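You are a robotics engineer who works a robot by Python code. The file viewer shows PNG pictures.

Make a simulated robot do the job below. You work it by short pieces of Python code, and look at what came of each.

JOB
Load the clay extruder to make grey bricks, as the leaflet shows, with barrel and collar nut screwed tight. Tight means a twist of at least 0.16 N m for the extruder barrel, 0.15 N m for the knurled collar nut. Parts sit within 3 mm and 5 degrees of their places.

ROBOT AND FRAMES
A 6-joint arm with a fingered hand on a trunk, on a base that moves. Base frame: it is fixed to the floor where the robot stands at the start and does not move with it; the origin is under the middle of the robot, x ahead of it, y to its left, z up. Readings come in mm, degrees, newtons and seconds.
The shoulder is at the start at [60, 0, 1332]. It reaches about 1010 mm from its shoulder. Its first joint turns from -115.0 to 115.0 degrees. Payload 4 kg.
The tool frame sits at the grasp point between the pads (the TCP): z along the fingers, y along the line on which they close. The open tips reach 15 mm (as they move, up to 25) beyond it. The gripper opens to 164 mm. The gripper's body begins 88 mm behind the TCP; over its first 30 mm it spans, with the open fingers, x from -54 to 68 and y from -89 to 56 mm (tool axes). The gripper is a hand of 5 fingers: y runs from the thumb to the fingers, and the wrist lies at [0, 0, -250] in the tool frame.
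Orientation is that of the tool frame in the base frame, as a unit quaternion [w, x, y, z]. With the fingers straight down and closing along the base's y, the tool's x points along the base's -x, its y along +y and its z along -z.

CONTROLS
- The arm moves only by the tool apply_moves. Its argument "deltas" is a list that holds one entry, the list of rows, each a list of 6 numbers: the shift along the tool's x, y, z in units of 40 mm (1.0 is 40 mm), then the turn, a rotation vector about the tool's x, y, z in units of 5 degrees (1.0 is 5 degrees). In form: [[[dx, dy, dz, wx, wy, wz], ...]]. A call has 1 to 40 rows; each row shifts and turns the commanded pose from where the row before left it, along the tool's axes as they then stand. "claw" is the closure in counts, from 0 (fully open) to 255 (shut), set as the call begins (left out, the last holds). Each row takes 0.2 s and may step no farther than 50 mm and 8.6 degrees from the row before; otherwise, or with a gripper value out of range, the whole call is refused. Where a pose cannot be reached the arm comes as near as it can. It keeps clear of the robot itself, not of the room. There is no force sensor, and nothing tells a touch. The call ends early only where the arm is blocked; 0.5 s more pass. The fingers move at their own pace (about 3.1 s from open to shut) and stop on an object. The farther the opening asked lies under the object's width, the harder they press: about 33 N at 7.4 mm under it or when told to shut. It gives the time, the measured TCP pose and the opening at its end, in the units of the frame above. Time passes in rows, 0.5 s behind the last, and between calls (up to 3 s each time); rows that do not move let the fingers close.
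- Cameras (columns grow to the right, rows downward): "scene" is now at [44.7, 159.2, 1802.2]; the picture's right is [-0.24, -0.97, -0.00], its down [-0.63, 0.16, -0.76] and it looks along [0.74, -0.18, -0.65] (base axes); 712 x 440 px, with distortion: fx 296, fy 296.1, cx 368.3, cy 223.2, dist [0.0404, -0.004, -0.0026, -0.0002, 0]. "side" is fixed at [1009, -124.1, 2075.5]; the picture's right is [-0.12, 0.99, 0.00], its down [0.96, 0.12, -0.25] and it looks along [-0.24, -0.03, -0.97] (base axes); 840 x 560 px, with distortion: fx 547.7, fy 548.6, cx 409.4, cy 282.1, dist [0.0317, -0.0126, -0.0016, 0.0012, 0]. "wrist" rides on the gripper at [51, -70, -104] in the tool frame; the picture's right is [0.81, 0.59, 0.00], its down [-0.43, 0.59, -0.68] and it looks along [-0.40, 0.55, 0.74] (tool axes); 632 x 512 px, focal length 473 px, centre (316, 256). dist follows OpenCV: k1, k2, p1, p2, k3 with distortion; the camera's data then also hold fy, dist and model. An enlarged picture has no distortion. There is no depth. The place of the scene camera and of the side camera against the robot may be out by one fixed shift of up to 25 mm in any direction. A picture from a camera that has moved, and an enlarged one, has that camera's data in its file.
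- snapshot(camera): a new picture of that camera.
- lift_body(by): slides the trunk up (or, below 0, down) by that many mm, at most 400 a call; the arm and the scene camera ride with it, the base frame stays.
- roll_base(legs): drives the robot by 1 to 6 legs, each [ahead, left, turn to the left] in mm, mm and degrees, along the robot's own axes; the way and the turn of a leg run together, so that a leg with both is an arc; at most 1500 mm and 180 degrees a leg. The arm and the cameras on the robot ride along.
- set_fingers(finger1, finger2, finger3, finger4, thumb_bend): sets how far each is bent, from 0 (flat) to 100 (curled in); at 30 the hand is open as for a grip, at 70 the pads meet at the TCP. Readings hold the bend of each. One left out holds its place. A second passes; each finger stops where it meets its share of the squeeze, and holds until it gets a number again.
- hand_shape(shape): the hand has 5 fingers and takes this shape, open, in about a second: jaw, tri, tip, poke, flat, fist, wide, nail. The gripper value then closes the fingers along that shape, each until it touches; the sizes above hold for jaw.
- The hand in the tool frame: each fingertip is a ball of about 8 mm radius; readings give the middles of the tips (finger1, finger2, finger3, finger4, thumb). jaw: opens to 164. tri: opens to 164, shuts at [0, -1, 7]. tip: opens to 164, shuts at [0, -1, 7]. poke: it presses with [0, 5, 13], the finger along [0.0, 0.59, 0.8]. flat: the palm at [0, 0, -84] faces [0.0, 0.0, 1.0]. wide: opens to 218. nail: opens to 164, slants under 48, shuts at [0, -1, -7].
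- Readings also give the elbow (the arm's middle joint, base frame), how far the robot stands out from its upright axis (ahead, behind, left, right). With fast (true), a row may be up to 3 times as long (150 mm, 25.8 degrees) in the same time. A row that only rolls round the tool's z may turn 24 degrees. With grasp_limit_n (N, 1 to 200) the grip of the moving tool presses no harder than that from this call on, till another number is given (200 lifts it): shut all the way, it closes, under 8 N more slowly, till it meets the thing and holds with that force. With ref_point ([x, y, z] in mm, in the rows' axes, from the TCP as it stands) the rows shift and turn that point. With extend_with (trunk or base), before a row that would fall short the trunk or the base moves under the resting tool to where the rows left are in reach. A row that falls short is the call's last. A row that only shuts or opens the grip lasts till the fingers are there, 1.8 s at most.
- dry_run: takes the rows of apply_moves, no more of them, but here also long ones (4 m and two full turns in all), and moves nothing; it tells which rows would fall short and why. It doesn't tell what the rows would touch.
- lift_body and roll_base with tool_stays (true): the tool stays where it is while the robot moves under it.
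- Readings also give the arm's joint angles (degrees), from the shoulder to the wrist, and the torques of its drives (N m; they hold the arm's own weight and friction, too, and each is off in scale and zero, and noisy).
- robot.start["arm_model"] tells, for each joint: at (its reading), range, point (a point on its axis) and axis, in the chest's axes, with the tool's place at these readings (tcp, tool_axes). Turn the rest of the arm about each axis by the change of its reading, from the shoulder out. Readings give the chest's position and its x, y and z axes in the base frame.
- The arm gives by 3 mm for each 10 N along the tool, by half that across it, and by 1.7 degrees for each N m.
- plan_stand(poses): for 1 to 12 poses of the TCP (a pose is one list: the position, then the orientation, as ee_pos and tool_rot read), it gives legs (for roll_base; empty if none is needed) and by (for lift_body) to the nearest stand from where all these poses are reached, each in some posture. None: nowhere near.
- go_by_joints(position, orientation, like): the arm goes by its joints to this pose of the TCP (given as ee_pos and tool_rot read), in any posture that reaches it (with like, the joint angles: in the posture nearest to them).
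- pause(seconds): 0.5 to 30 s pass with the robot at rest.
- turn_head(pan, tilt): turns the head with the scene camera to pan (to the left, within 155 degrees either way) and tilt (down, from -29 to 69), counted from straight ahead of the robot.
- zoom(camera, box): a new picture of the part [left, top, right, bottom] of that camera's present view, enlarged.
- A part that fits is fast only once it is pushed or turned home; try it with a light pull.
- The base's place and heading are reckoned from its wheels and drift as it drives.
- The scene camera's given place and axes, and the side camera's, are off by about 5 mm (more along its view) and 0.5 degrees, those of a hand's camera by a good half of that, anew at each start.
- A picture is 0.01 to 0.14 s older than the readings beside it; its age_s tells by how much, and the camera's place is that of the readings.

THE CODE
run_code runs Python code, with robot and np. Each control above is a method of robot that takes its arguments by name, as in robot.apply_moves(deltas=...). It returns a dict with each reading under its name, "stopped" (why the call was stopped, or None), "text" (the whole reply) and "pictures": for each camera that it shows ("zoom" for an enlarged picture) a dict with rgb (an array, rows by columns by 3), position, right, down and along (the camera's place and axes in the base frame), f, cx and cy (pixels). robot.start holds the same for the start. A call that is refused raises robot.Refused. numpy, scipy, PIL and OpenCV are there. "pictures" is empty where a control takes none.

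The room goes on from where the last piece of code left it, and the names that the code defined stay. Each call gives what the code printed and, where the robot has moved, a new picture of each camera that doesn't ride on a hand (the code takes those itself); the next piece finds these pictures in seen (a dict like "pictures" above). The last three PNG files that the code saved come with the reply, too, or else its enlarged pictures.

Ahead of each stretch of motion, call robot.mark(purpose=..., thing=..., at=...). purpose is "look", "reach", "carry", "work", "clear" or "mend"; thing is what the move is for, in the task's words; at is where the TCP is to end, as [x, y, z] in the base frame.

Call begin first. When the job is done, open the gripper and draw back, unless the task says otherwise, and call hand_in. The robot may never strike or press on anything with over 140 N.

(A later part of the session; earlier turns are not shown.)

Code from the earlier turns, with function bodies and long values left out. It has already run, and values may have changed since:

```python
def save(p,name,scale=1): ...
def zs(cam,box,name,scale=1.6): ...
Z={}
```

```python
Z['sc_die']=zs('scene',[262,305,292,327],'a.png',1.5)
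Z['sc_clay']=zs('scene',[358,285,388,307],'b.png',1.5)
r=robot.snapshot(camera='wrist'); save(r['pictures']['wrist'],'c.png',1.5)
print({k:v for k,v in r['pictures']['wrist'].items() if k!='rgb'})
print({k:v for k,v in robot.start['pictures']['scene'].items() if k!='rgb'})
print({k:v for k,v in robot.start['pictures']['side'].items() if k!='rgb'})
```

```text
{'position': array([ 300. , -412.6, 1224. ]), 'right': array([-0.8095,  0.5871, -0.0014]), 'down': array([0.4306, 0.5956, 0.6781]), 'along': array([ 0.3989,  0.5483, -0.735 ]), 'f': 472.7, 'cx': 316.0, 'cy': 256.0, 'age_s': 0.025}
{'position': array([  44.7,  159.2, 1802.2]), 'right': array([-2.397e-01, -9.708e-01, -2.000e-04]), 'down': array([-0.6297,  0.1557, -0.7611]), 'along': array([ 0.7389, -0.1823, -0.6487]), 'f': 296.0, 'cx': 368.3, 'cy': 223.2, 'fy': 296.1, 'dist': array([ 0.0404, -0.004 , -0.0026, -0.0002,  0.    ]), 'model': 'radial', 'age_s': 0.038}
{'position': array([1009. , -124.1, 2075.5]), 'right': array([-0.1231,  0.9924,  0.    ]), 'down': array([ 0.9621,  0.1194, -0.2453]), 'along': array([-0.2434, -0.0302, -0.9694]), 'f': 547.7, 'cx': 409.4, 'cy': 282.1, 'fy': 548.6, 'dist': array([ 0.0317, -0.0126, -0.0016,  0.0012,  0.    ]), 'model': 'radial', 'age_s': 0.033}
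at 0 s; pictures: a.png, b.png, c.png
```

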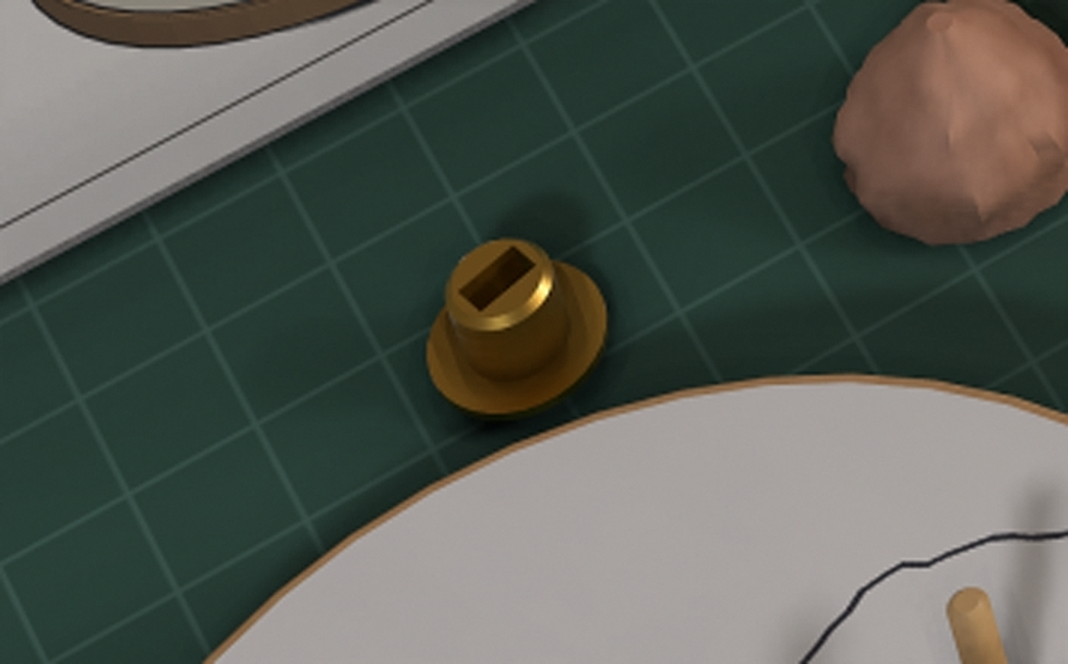

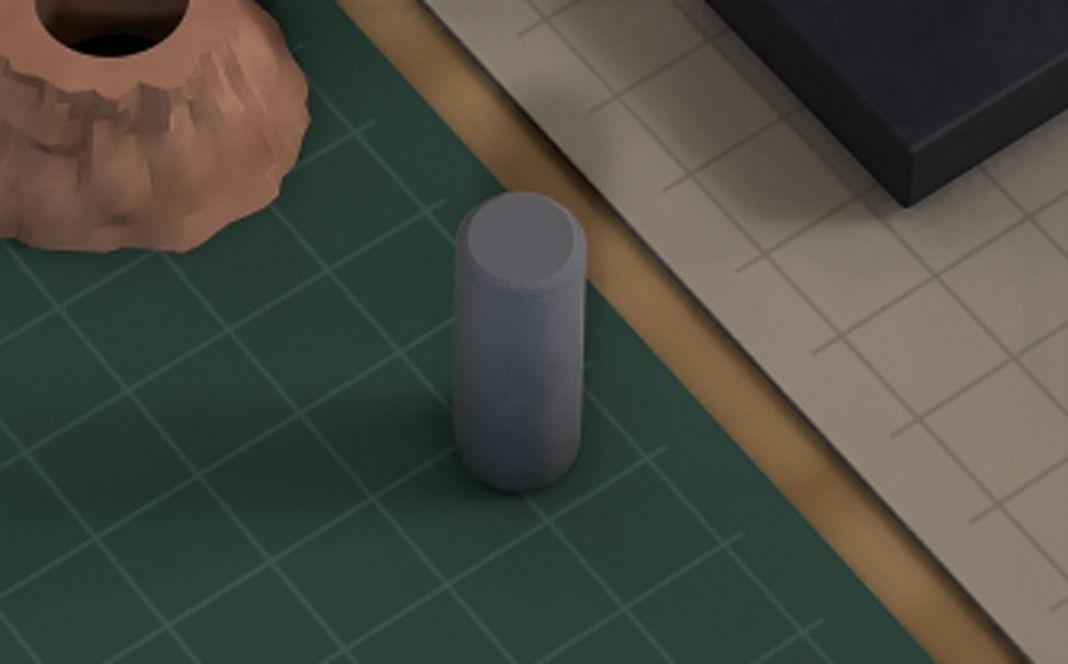

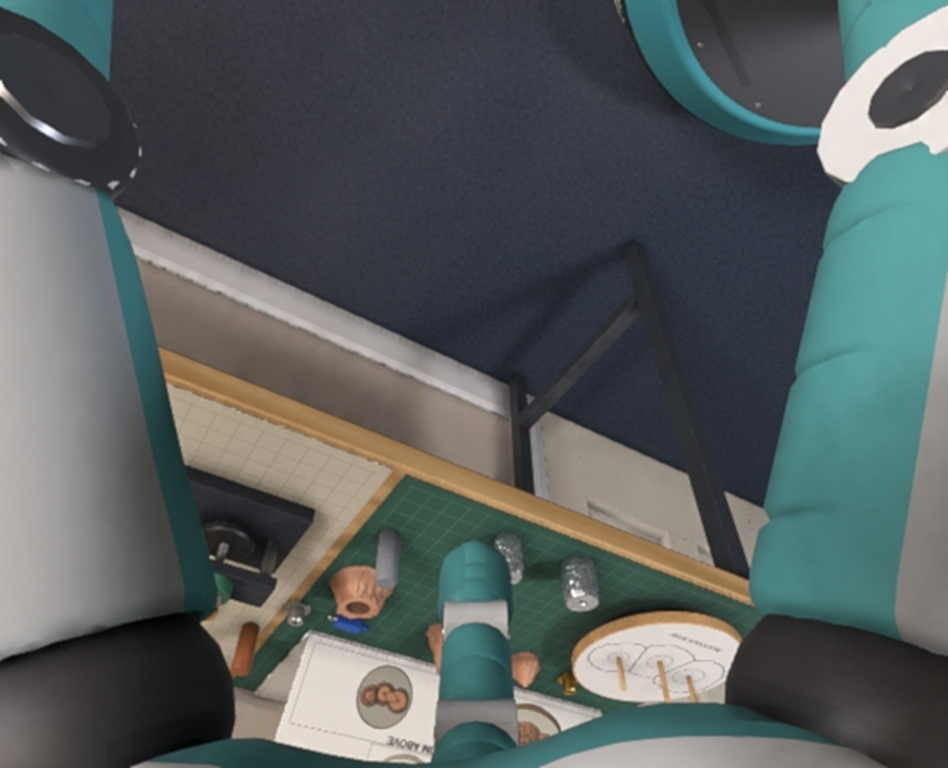

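```python
from scipy.spatial.transform import Rotation as Rot
import cv2
np.set_printoptions(precision=2,suppress=True,linewidth=160)
def ray(p,u,v,s=1):
    u=(u+.5)/s-.5; v=(v+.5)/s-.5
    x=(u-p['cx'])/p['f']; y=(v-p['cy'])/p.get('fy',p['f'])
    if 'dist' in p:
        xy=cv2.undistortPoints(np.array([[[x,y]]],float),np.eye(3),np.array(p['dist'],float))[0,0]; x,y=xy
    d=np.array(p['along'])+x*np.array(p['right'])+y*np.array(p['down'])
    return np.array(p['position'],float),d/np.linalg.norm(d)
def tri(*rays):
    A=np.zeros((3,3));b=np.zeros(3)
    for o,d in rays:
        M=np.eye(3)-np.outer(d,d);A+=M;b+=M@o
    X=np.linalg.solve(A,b)
    return X,[round(float(np.linalg.norm(np.cross(X-o,d))),2) for o,d in rays]
def onz(r,z):
    o,d=r; return o+d*(z-o[2])/d[2]
def proj(p,X,s=1):
    X=np.array(X,float)-p['position']
    z=X@p['along']; x=X@p['right']/z; y=X@p['down']/z
    if 'dist' in p:
        k1,k2,p1,p2,k3=p['dist']; r2=x*x+y*y; c=1+k1*r2+k2*r2*r2+k3*r2**3
        x,y=x*c+2*p1*x*y+p2*(r2+2*x*x), y*c+p1*(r2+2*y*y)+2*p2*x*y
    return np.array([(p['f']*x+p['cx']+.5)*s-.5,(p.get('fy',p['f'])*y+p['cy']+.5)*s-.5]).T
Z['side_clay']=robot.zoom(camera='side',box=[450,225,570,305])['pictures']['zoom']
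Z['side_die']=robot.zoom(camera='side',box=[570,285,660,345])['pictures']['zoom']
F={
'piston':(ray(Z['side_stand'],628,337,1.5),ray(Z['sc_stand'],652,172,1.8)),
'base_c1(near,left)':(ray(Z['side_stand'],863,86,1.5),ray(Z['sc_stand'],563,682,1.8)),
'base_c2(near,right)':(ray(Z['side_stand'],239,252,1.5),ray(Z['sc_stand'],966,432,1.8)),
'base_c3(far,left)':(ray(Z['side_stand'],1008,582,1.5),ray(Z['sc_stand'],297,410,1.8)),
'br1':(ray(Z['side_stand'],857,200,1.5),ray(Z['sc_stand'],527,405,1.8)),
'br2':(ray(Z['side_stand'],335,341,1.5),ray(Z['sc_stand'],858,212,1.8)),
'br3':(ray(Z['side_stand'],916,390,1.5),ray(Z['sc_stand'],427,311,1.8)),
'br4':(ray(Z['side_stand'],386,535,1.5),ray(Z['sc_stand'],755,122,1.8)),
'barrel_top':(ray(Z['side_barrel'],460,419,1.2),ray(Z['sc_barrel'],532,237,1.5)),
'nut_top':(ray(Z['side_nut'],491,467,1.2),ray(Z['sc_nut'],362,231,1.5)),
'blackdie':(ray(Z['side_nut'],262,107,1.2),ray(Z['sc_nut'],764,396,1.5)),
'die_top':(ray(Z['side_die'],810,422,1.5),ray(Z['sc_die'],497,279,1.5)),
'clay_top':(ray(Z['side_clay'],225,637,1.5),ray(Z['sc_clay'],521,238,1.5)),
'matcorner':(ray(Z['side_nut'],216,311,1.2),ray(Z['sc_nut'],690,310,1.5)),
}
for k,v in F.items(): print(k,*tri(*v))
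def Rq(q): return Rot.from_quat([q[1],q[2],q[3],q[0]]).as_matrix()
R0=Rq(robot.start['tool_rot']);P0=np.array(robot.start['ee_pos'])
for i,t in enumerate(robot.start['fingertips']):
    X=P0+R0@np.array(t); print(i,X,proj(Z['sc_hand'],X,1.5),proj(Z['side_hand'],X,1.5))
```

```text
piston [ 797.31 -131.76  929.61] [1.76, 1.76]
base_c1(near,left) [728.18 -93.92 845.47] [1.77, 1.77]
base_c2(near,right) [ 774.67 -206.86  844.76] [2.25, 2.25]
base_c3(far,left) [818.84 -56.39 844.38] [1.89, 1.89]
br1 [762.1  -93.64 901.16] [2.08, 2.08]
br2 [ 799.25 -183.89  900.5 ] [2.06, 2.06]
br3 [794.94 -79.58 899.7 ] [1.71, 1.71]
br4 [ 832.75 -170.32  899.23] [2.08, 2.08]
barrel_top [1156.26 -217.87  900.3 ] [2.02, 2.02]
nut_top [ 892.53 -369.64  842.16] [2.47, 2.47]
blackdie [ 827.29 -426.69  845.91] [2.63, 2.63]
die_top [716.8 339.  849.3] [1.73, 1.73]
clay_top [700.3  -20.7  882.28] [1.95, 1.95]
matcorner [ 867.01 -432.96  828.91] [2.36, 2.36]
0 [ 265.44 -371.74 1113.06] [730.46 595.99] [681.15 169.35]
1 [ 296.75 -270.31 1112.95] [372.83 576.8 ] [1066.11  320.54]
2 [ 403.35 -271.02 1112.75] [182.55 280.8 ] [1003.46  699.56]
3 [ 434.64 -372.28 1112.66] [388.14 147.29] [569.23 768.23]
4 [ 349.12 -433.91 1113.08] [707.79 315.62] [378.07 432.32]
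at 0 s; pictures: 023_zoom.png, 024_zoom.png
```

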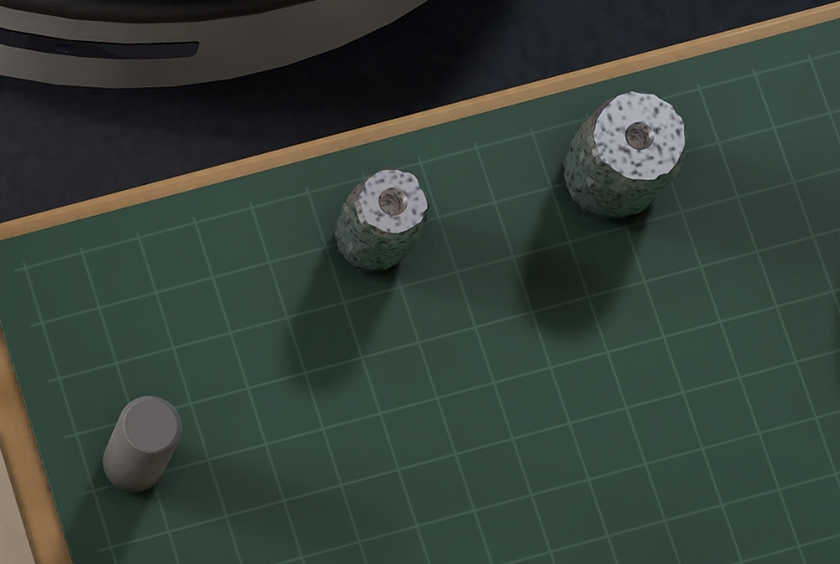

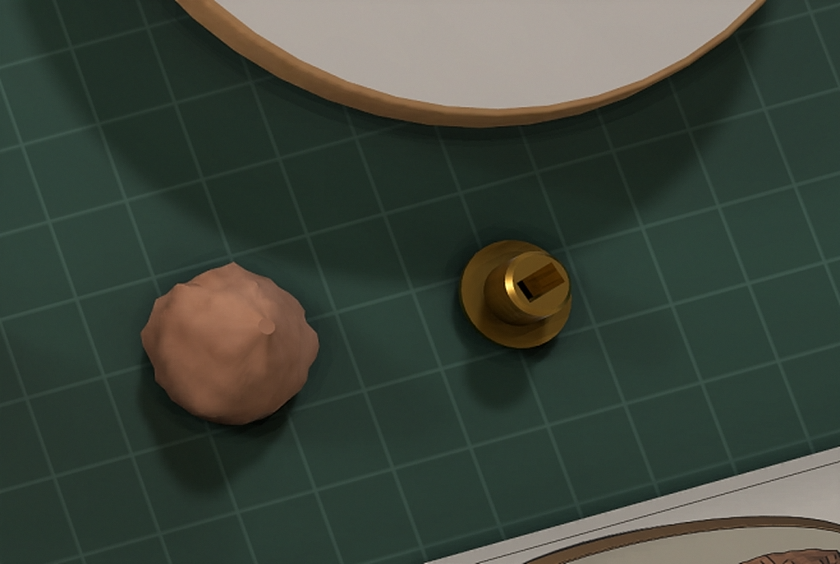

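```python
tips=[P0+R0@np.array(t) for t in robot.start['fingertips']]
obs=[(Z['side_hand'],1,(986,297)),(Z['side_hand'],2,(922,685)),(Z['side_hand'],3,(472,762)),(Z['side_hand'],4,(277,416)),(Z['sc_hand'],1,(430,548)),(Z['sc_hand'],2,(224,250))]
rays=[]
for p,i,uv in obs:
    o,d=ray(p,*uv,1.5); rays.append((o-tips[i],d))
print(tri(*rays))
for i,a,b in [(1,(986,297),(430,548)),(2,(922,685),(224,250))]:
    X,e=tri(ray(Z['side_hand'],*a,1.5),ray(Z['sc_hand'],*b,1.5)); print(X-tips[i],e)
pw=robot.snapshot(camera='wrist')['pictures']['wrist']
p=zs('wrist',[200,320,320,420],'a.png',1.5); Z['w0_clay']=p
p=zs('wrist',[340,410,420,490],'b.png',1.5); Z['w0_die']=p
p=zs('wrist',[110,300,230,420],'c.png',1.5); Z['w0_stand']=p
```

```text
(array([  3.03, -19.95,   6.18]), [2.27, 1.07, 2.59, 3.29, 1.68, 3.53])
[  1.18 -18.91   6.76] [0.68, 0.68]
[  3.58 -17.62   6.76] [1.51, 1.51]
at 0 s; pictures: a.png, b.png, c.png
```

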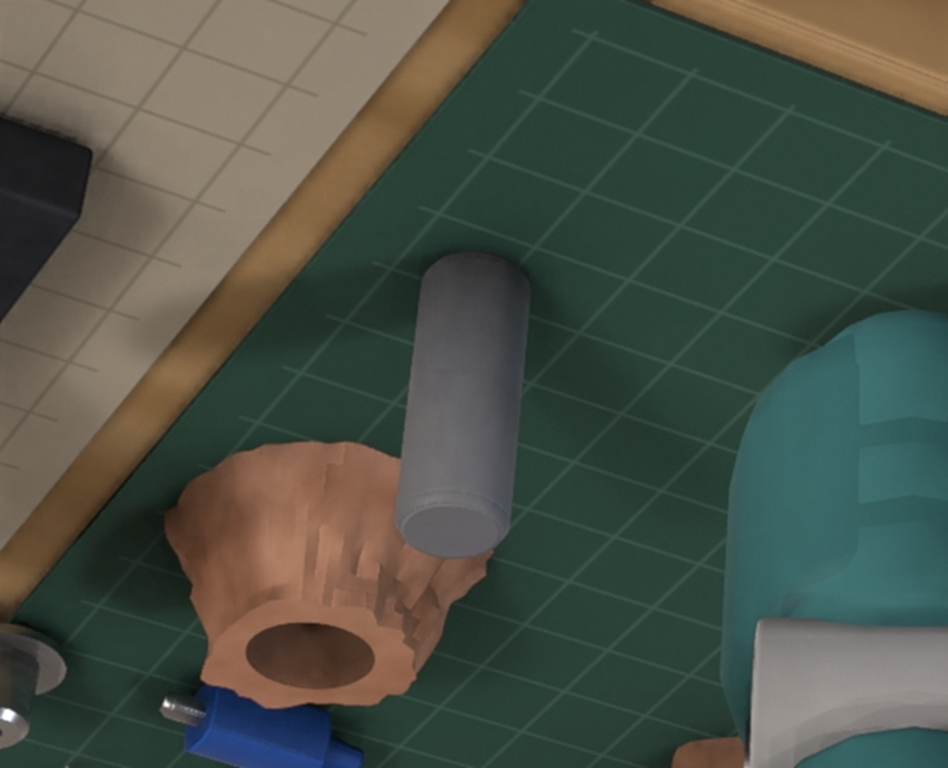

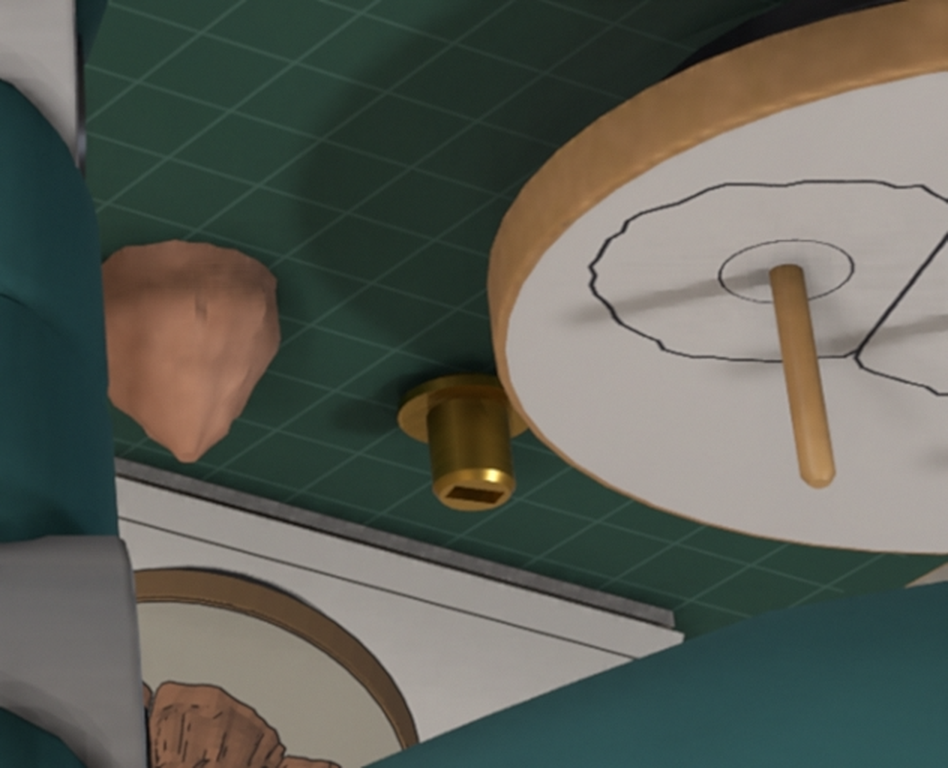

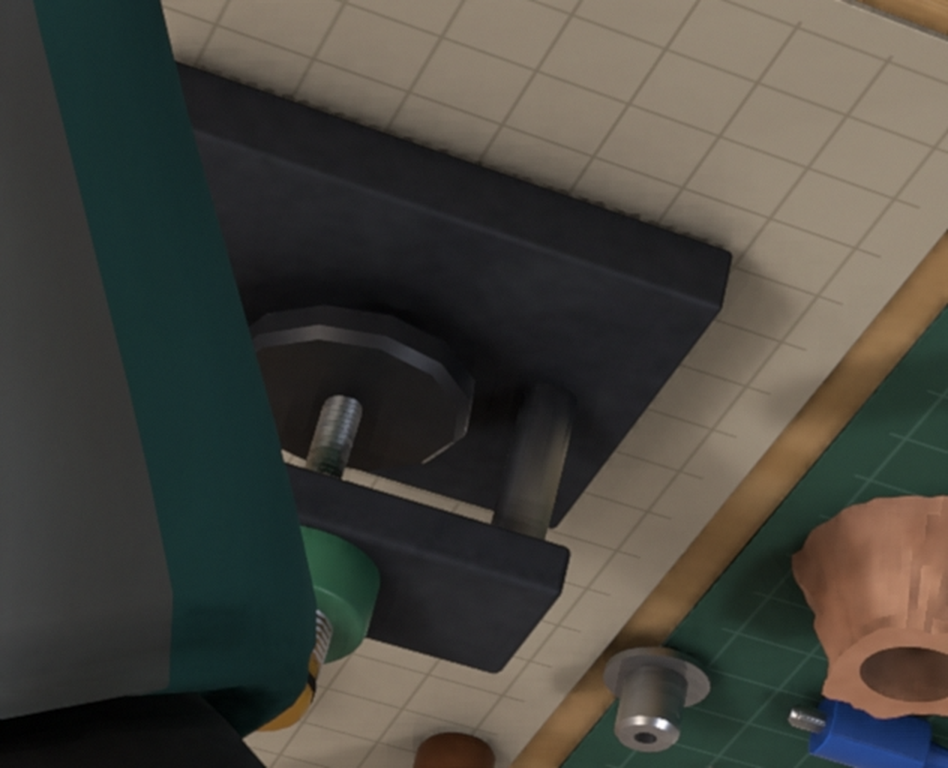

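```python
SH=np.array([3,-19.5,6.5])
for k,p,uv in [('clay_top',Z['w0_clay'],(451,531)),('die_top',Z['w0_die'],(474,494)),('base_c1(near,left)',Z['w0_stand'],(720,307)),('br1',Z['w0_stand'],(562,590)),('br3',Z['w0_stand'],(498,671))]:
    X=tri(*F[k])[0]-SH; o,d=ray(p,*uv,1.5); v=X-o; print(k,X,'off',v-(v@d)*d)
def width(p,a,b,X,s):
    ra=ray(p,*a,s); rb=ray(p,*b,s); D=np.linalg.norm(np.array(X)-ra[0]); return np.linalg.norm(ra[1]-rb[1])*D
T={k:tri(*v)[0] for k,v in F.items()}
print('barrel top OD',width(Z['side_barrel'],(346,419),(574,419),T['barrel_top'],1.2),'ID',width(Z['side_barrel'],(368,419),(553,419),T['barrel_top'],1.2))
print('barrel foot',width(Z['sc_barrel'],(446,495),(591,495),T['barrel_top']-[0,0,70],1.5),'body',width(Z['sc_barrel'],(464,390),(587,390),T['barrel_top']-[0,0,35],1.5))
print('piston',width(Z['side_stand'],(568,337),(688,337),T['piston'],1.5),'boss',width(Z['side_stand'],(531,355),(722,355),T['piston']-[0,0,15],1.5))
print('clay',width(Z['sc_clay'],(455,300),(585,300),T['clay_top'],1.5))
print('nut',width(Z['side_nut'],(397,467),(590,467),T['nut_top'],1.2),'hole',width(Z['side_nut'],(448,467),(535,467),T['nut_top'],1.2))
print('die stem',width(Z['side_die'],(808,376),(808,478),T['die_top'],1.5),'flange',width(Z['side_die'],(775,360),(775,522),T['die_top']-[0,0,20],1.5))
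def hz(p,uv,X,s):
    # height on the vertical through X closest to the ray
    o,d=ray(p,*uv,s); t=((X[:2]-o[:2])@d[:2])/(d[:2]@d[:2]); return (o+t*d)[2]
def hzr(p,uv,X,s,r):
    o,d=ray(p,*uv,s); n=np.linalg.norm(d[:2]); t=((X[:2]-o[:2])@d[:2])/n**2 - r/n; return (o+t*d)[2]
print('barrel: top',hz(Z['sc_barrel'],(532,237),T['barrel_top'],1.5),'thread end',hzr(Z['sc_barrel'],(528,319),T['barrel_top'],1.5,15),'foot top',hzr(Z['sc_barrel'],(520,514),T['barrel_top'],1.5,18),'bottom',hzr(Z['sc_barrel'],(518,541),T['barrel_top'],1.5,18))
print('stand: top',hz(Z['sc_stand'],(652,172),T['piston'],1.8),'thread top',hzr(Z['sc_stand'],(650,231),T['piston'],1.8,11.5),'thread bot',hzr(Z['sc_stand'],(649,260),T['piston'],1.8,11.5),'boss top',hzr(Z['sc_stand'],(648,281),T['piston'],1.8,18.5),'boss bot',hzr(Z['sc_stand'],(646,314),T['piston'],1.8,18.5))
print('clay: top',hz(Z['sc_clay'],(521,238),T['clay_top'],1.5),'bot',hzr(Z['sc_clay'],(517,492),T['clay_top'],1.5,9))
print('nut: top',hz(Z['sc_nut'],(362,231),T['nut_top'],1.5),'bot',hzr(Z['sc_nut'],(360,352),T['nut_top'],1.5,20))
print('die: top',hz(Z['sc_die'],(497,279),T['die_top'],1.5),'flange',hz(Z['sc_die'],(517,337),T['die_top'],1.5))
print('base bottom',hz(Z['sc_stand'],(562,723),T['base_c1(near,left)'],1.8))
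# wall / leaflets
S0=robot.start['pictures']['side'];C0=robot.start['pictures']['scene']
for n,a,b in [('ex leaflet top L',(299,424),(440,187)),('mb top R',(547,454),(319,202)),('mb top L',(779,388),(209,244)),('ex top R',(22,469),(497,161))]:
    print(n,tri(ray(S0,*a),ray(C0,*b)))
for n,a in [('table near L',(641,207)),('table near R',(53,362)),('far mid',(505,472)),('far mid2',(310,528)),('mb bottom R',(497,378)),('mb bottom L',(676,330)),('ex bottom L',(281,340))]:
    print(n,onz(ray(S0,*a),828)-SH)
```

```text
clay_top [697.3   -1.2  875.78] off [-0.26  0.1  -0.17]
die_top [713.8 358.5 842.8] off [-0.17  0.83  1.49]
base_c1(near,left) [725.18 -74.42 838.97] off [-0.24 -0.23 -0.47]
br1 [759.1  -74.14 894.66] off [ 1.03 -1.1   0.3 ]
br3 [791.94 -60.08 893.2 ] off [-0.1  -1.02 -1.25]
barrel top OD 27.2161729192461 ID 22.083995995608817
barrel foot 33.56376404273122 body 28.047584293119833
piston 21.03335071088619 boss 33.89394284181709
clay 20.173046552923125
nut 37.742202447818464 hole 17.01277092729336
die stem 16.34275686550202 flange 26.34170582543335
barrel: top 900.1624507451355 thread end 888.4789816742758 foot top 833.84458479747 bottom 825.7111180547676
stand: top 929.3709590968548 thread top 922.565656712194 thread bot 912.9540093736872 boss top 913.8092982341586 boss bot 902.7323667699458
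clay: top 882.3415251691844 bot 828.1365727160268
nut: top 841.1351297487387 bot 826.73824080387
die: top 850.818727621685 flange 835.2318042356771
base bottom 830.3886072173115
ex leaflet top L (array([1020.67, -353.67, 1091.34]), [42.64, 42.64])
mb top R (array([1034.2 ,  118.87, 1087.48]), [1.96, 1.96])
mb top L (array([ 872.69,  506.48, 1094.97]), [0.5, 0.5])
ex top R (array([1167.33, -768.52, 1083.2 ]), [0.88, 0.88])
table near L [438.93 388.54 821.5 ]
table near R [ 975.59 -915.37  821.5 ]
far mid [1085.57  112.46  821.5 ]
far mid2 [1246.96 -285.45  821.5 ]
mb bottom R [888.87  79.11 821.5 ]
mb bottom L [730.12 473.65 821.5 ]
ex bottom L [ 864.32 -418.04  821.5 ]
at 0 s; pictures: none, as the robot has not moved
```

```python
Z['side_sw']=zs('side',[690,405,800,465],'a.png',1.2)
Z['sc_sw']=zs('scene',[210,175,270,220],'b.png',1.5)
Z['side_far']=zs('side',[280,450,440,555],'c.png',1.2)
```

```text
at 0 s; pictures: a.png, b.png, c.png
```

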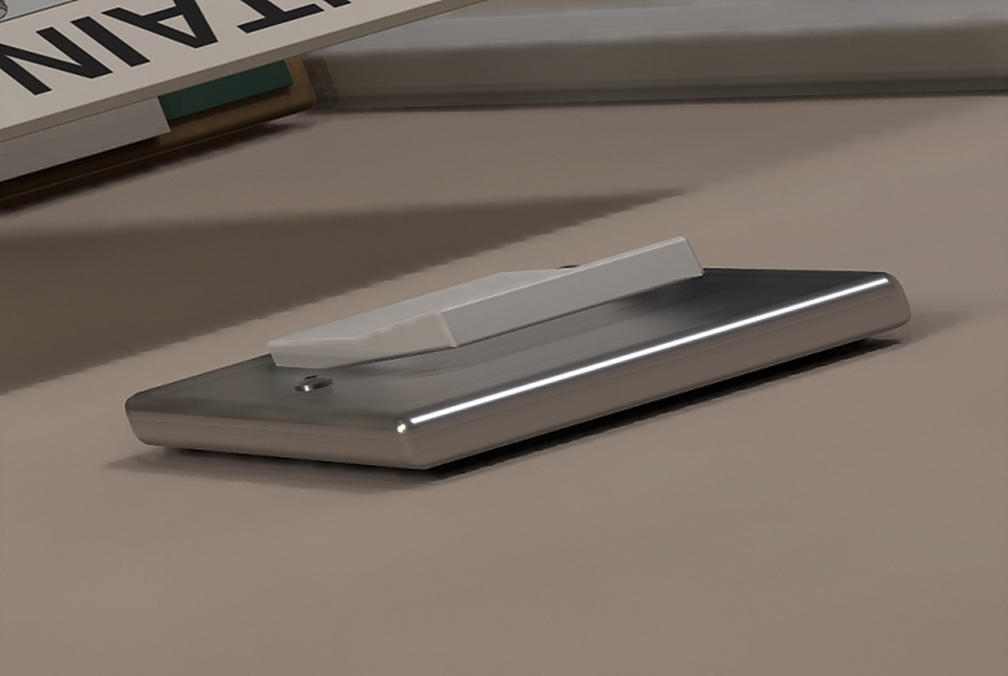

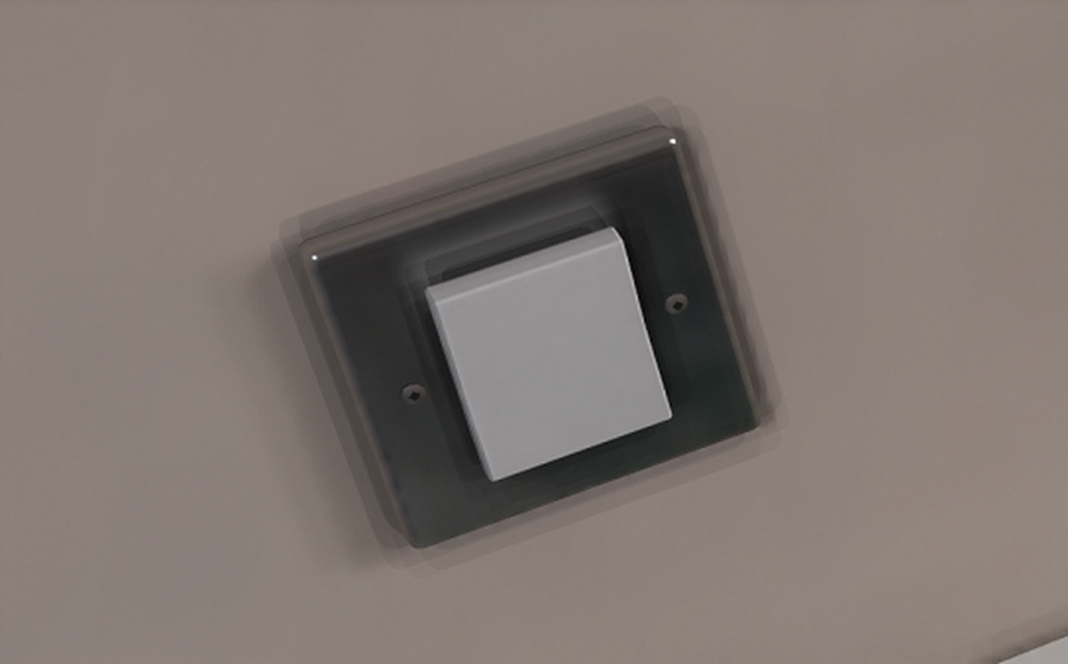

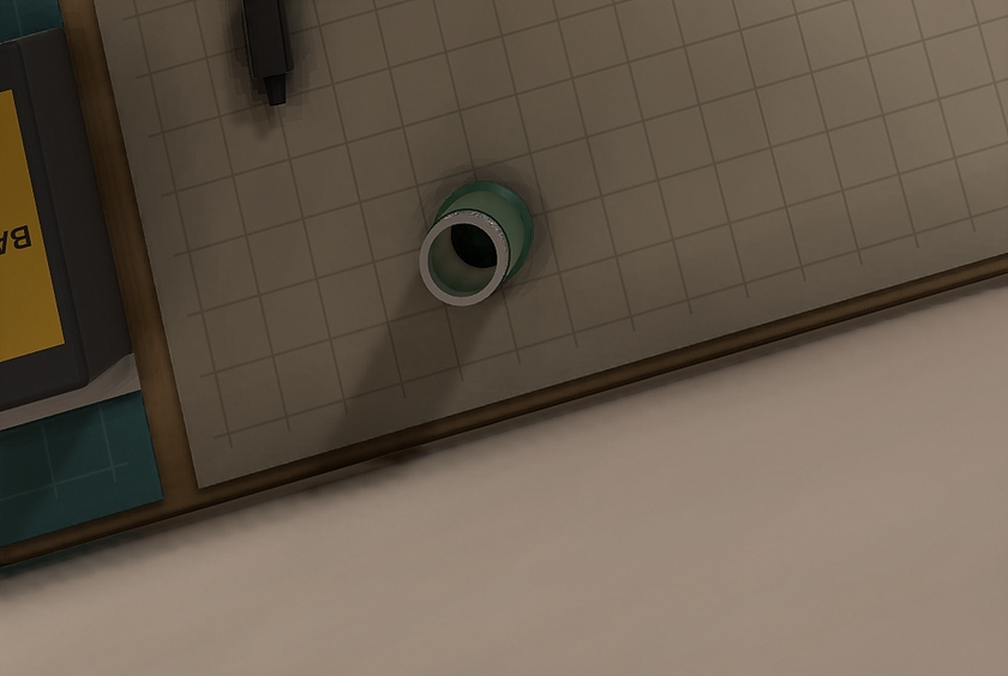

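```python
a=onz(ray(Z['side_far'],0,566,1.2),826)-SH; b=onz(ray(Z['side_far'],1007,273,1.2),826)-SH
print(a,b)
e1=onz(ray(S0,641,207),826)-SH; e2=onz(ray(S0,53,362),826)-SH
t=(e1-e2)/np.linalg.norm(e1-e2); n=np.array([t[1],-t[0],0]); print(n,t,np.degrees(np.arctan2(n[1],n[0])))
def uv(X): return np.array([X@n,X@t,X[2]])
print('far',uv(a),uv(b),'near',uv(e1),uv(e2))
for nm,A,B in [('screw',(312,381),(677,304)),('top R back',(428,468),(672,126)),('topL back',(909,323),(302,243)),('rock R',(441,314),(620,236)),('rock L',(683,239),(433,300))]:
    X,e=tri(ray(Z['side_sw'],*A,1.2),ray(Z['sc_sw'],*B,1.5)); print(nm,uv(X-SH),e)
W={k:T[k]-SH for k in T}
for k in W: print(k,W[k],uv(W[k]))
print('mb top',uv(np.array([1034.2,118.87,1087.48])-SH),uv(np.array([872.69,506.48,1094.97])-SH),'bottom',uv(np.array([888.87,79.11,821.5])),uv(np.array([730.12,473.65,821.5])))
print('ex',uv(np.array([1167.33,-768.52,1083.2])-SH),uv(np.array([864.32,-418.04,821.5])))
X,e=tri(ray(S0,243,404),ray(C0,436,188));print('ex top L',uv(X-SH),e)
print('column',[onz(ray(S0,*q),z)-SH for q in [(433,127),(514,133)] for z in (200,300)])
print('battery',[uv(onz(ray(S0,*q),890)-SH) for q in [(285,455),(295,507)]])
```

```text
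[1275.8  -345.08  819.5 ] [1143.12  -21.98  819.5 ]
[0.92 0.38 0.  ] [-0.38  0.92 -0.  ] 22.37080311596973
far [1048.45 -804.68  819.5 ] [1048.72 -455.4   819.5 ] near [553.23 193.31 819.5 ] [  553.23 -1218.97   819.5 ]
screw [1042.09  -23.56 1191.48] [0.78, 0.78]
top R back [1050.84  -34.73 1233.38] [0.84, 0.84]
topL back [1051.42   48.44 1232.99] [0.68, 0.68]
rock R [1033.12  -14.31 1219.64] [0.76, 0.76]
rock L [1032.88   28.34 1219.25] [1.2, 1.2]
piston [ 794.31 -112.26  923.11] [ 691.8  -406.13  923.11]
base_c1(near,left) [725.18 -74.42 838.97] [ 642.28 -344.82  838.97]
base_c2(near,right) [ 771.67 -187.36  838.26] [ 642.28 -466.96  838.26]
base_c3(far,left) [815.84 -36.89 837.88] [ 740.41 -344.62  837.88]
br1 [759.1  -74.14 894.66] [ 673.75 -357.48  894.66]
br2 [ 796.25 -164.39  894.  ] [ 673.76 -455.07  894.  ]
br3 [791.94 -60.08 893.2 ] [ 709.47 -356.97  893.2 ]
br4 [ 829.75 -150.82  892.73] [ 709.9  -455.27  892.73]
barrel_top [1153.26 -198.37  893.8 ] [ 990.97 -622.37  893.8 ]
nut_top [ 889.53 -350.14  835.66] [ 689.32 -662.35  835.66]
blackdie [ 824.29 -407.19  839.41] [ 607.28 -690.27  839.41]
die_top [713.8 358.5 842.8] [796.52  59.85 842.8 ]
clay_top [697.3   -1.2  875.78] [ 644.36 -266.5   875.78]
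matcorner [ 864.01 -413.46  822.41] [ 641.63 -711.19  822.41]
mb top [1006.26 -264.52 1080.98] [1004.42  155.39 1088.47] bottom [ 852.08 -265.15  821.5 ] [855.44 160.12 821.5 ]
ex [  791.63 -1135.79  1076.7 ] [ 640.17 -715.54  821.5 ]
ex top L [ 795.93 -741.58 1077.33] [16.88, 16.88]
column [array([ -76.42, -148.99,  193.5 ]), array([ -18.7 , -146.62,  293.5 ]), array([-88.24, 157.17, 193.5 ]), array([-29.9 , 143.21, 293.5 ])]
battery [array([ 887.88, -745.06,  883.5 ]), array([ 990.8 , -746.31,  883.5 ])]
at 0 s; pictures: none, as the robot has not moved
```

```python
def xy(u,v,z): return u*n+v*t+np.array([0,0,z])
def qof(R):
    q=Rot.from_matrix(R).as_quat(); return [float(q[3]),float(q[0]),float(q[1]),float(q[2])]
th=np.radians(22.4); D=xy(255,-390,0)[:2]
c,s=np.cos(-th/2),np.sin(-th/2); leg=np.array([[c,-s],[s,c]])@D/(np.sin(th/2)/(th/2))
print(D,leg)
def show(r):
    for k in ['stopped','time_s','ee_pos','tool_rot','finger_gap','bend','fingertips','joint angles','joint torques','robot x, y, heading','chest position']:
        print(k,':',r.get(k))
robot.mark(purpose='reach',thing='extruder barrel',at=[1153,-198,885])
r=robot.roll_base(legs=[[float(leg[0]),float(leg[1]),22.4]]); show(r); last=r
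```

```text
[ 384.24 -263.6 ] [ 327.81 -335.34]
stopped : None
time_s : 2.7
ee_pos : [846.1, -440.6, 1120.6]
tool_rot : [-0.002, -0.201, 0.98, 0.0]
finger_gap : 164.2
bend : [30.0, 30.0, 30.0, 30.0, 30.0]
fingertips : [[84.5, -28.2, 6.7], [53.4, 73.3, 6.6], [-53.2, 72.8, 6.8], [-84.7, -28.4, 7.1], [0.7, -90.2, 6.8]]
joint angles : [49.9, 19.3, 0.0, 119.9, 0.0, 40.8, -139.8]
joint torques : [0.72, -22.85, -0.39, -6.13, 0.12, 0.02, -0.04]
robot x, y, heading : [388.6, -261.1, 23.4]
chest position : [390.0, -263.7, 1332.7]
at 3 s; pictures: scene, side
```

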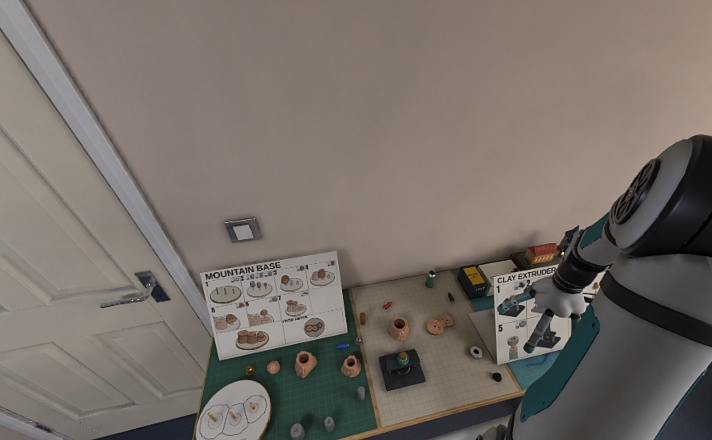

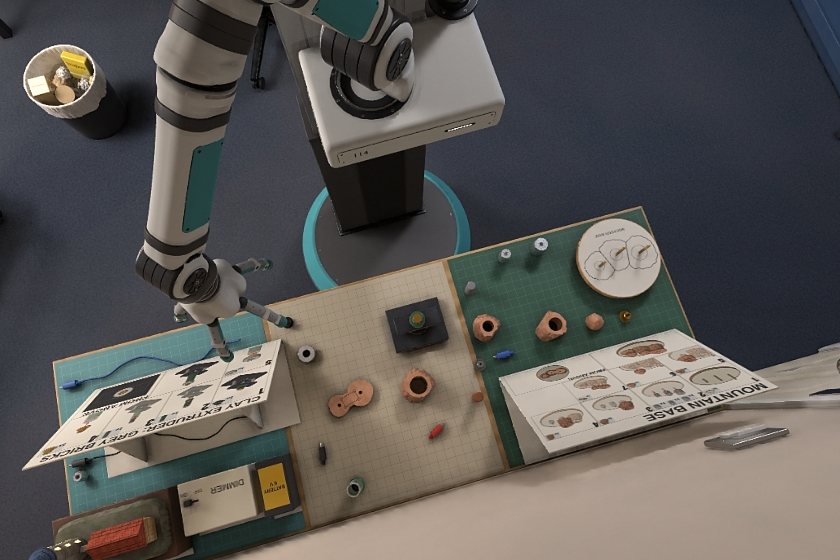

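```python
C1=seen['scene']; print({k:v for k,v in C1.items() if k!='rgb'})
def zat(cam,pic,X,half,name=None,scale=1.5,sh=True):
    u,v=proj(pic,np.array(X)+(SH if (sh and cam!='wrist') else 0))
    H,Wd=pic['rgb'].shape[:2]
    hw=half; hh=half*H/Wd
    box=[float(u-hw),float(v-hh),float(u+hw),float(v+hh)]
    box=[max(0,box[0]),max(0,box[1]),min(Wd,box[2]),min(H,box[3])]
    p=robot.zoom(camera=cam,box=[int(round(b)) for b in box])['pictures']['zoom']
    if name: save(p,name,scale)
    return p
Z['s1_stand']=zat('scene',C1,W['piston']-[0,0,50],45,'a.png')
Z['s1_barrel']=zat('scene',C1,W['barrel_top']-[0,0,30],25,'b.png')
Z['w1']=robot.snapshot(camera='wrist')['pictures']['wrist']; save(Z['w1'],'c.png',1.5)
for k in ['piston','base_c1(near,left)','base_c2(near,right)','base_c3(far,left)','br1','br2']: print(k,proj(Z['s1_stand'],W[k]+SH,1.5),proj(Z['w1'],W[k],1.5))
print(proj(Z['s1_barrel'],W['barrel_top']+SH,1.5))
```

```text
{'position': array([ 368.7, -100.3, 1802.4]), 'right': array([ 0.16, -0.99, -0.  ]), 'down': array([-0.64, -0.1 , -0.76]), 'along': array([ 0.75,  0.12, -0.65]), 'f': 296.0, 'cx': 368.3, 'cy': 223.2, 'fy': 296.1, 'dist': array([ 0.04, -0.  , -0.  , -0.  ,  0.  ]), 'model': 'radial', 'age_s': 0.04}
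piston [552.62 244.72] [651.37 508.56]
base_c1(near,left) [357.38 644.8 ] [721.99 439.81]
base_c2(near,right) [812.75 531.21] [655.29 342.76]
base_c3(far,left) [259.55 271.44] [612.26 484.37]
br1 [380.58 411.7 ] [694.8  501.81]
br2 [750.03 323.97] [635.93 427.58]
[551.59 221.36]
at 3 s; pictures: a.png, b.png, c.png
```

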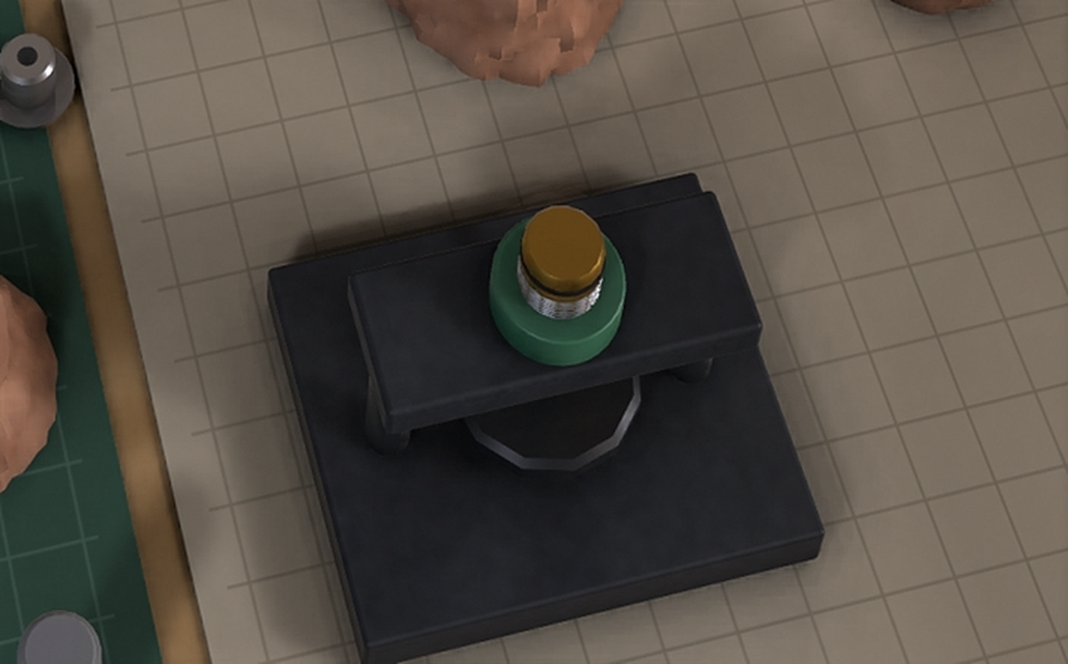

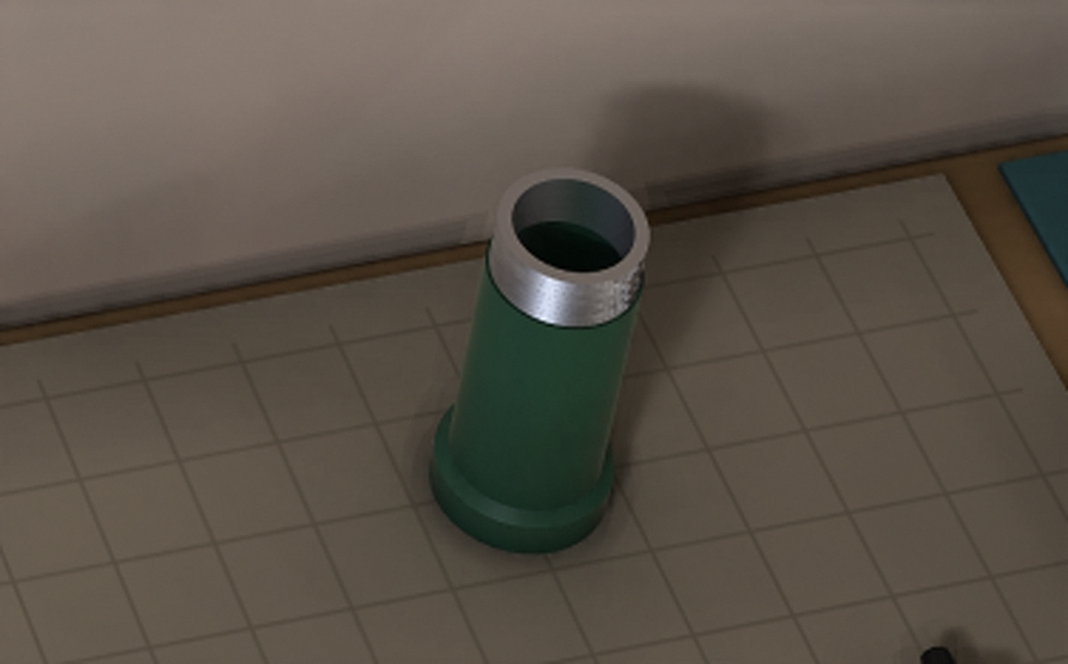

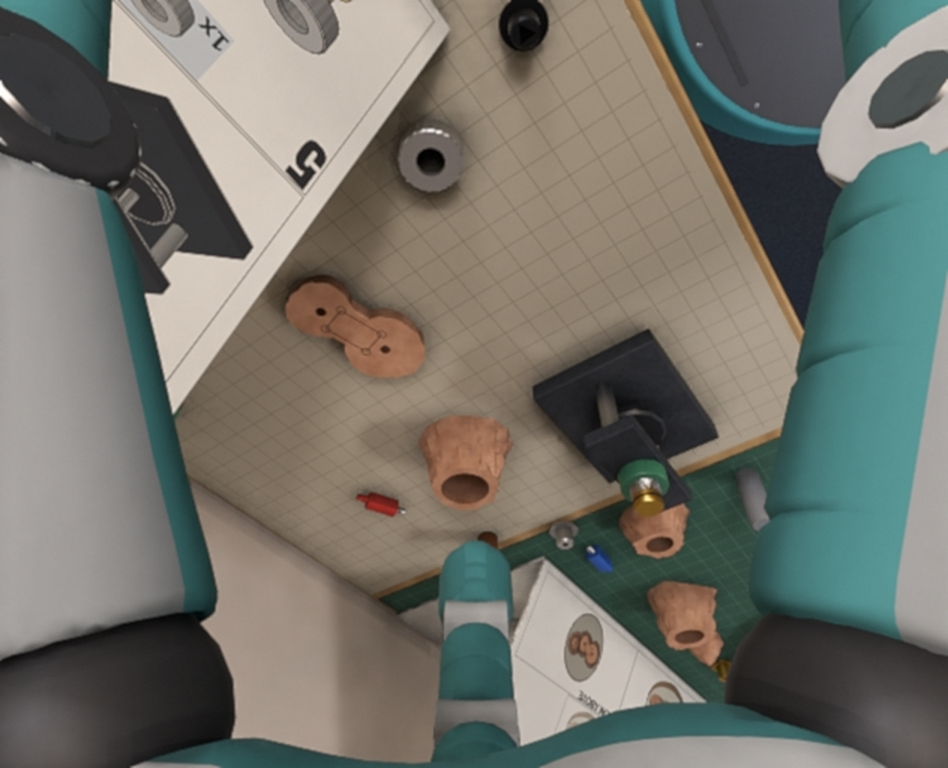

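```python
Z['w1_stand']=zat('wrist',Z['w1'],W['piston']-[0,0,50],85,'a.png')
Z['w1_nut']=zat('wrist',Z['w1'],W['nut_top'],50,'b.png')
Z['w1_pis']=zat('wrist',Z['w1'],W['piston']-[0,0,12],35,'c.png')
```

```text
at 3 s; pictures: a.png, b.png, c.png
```

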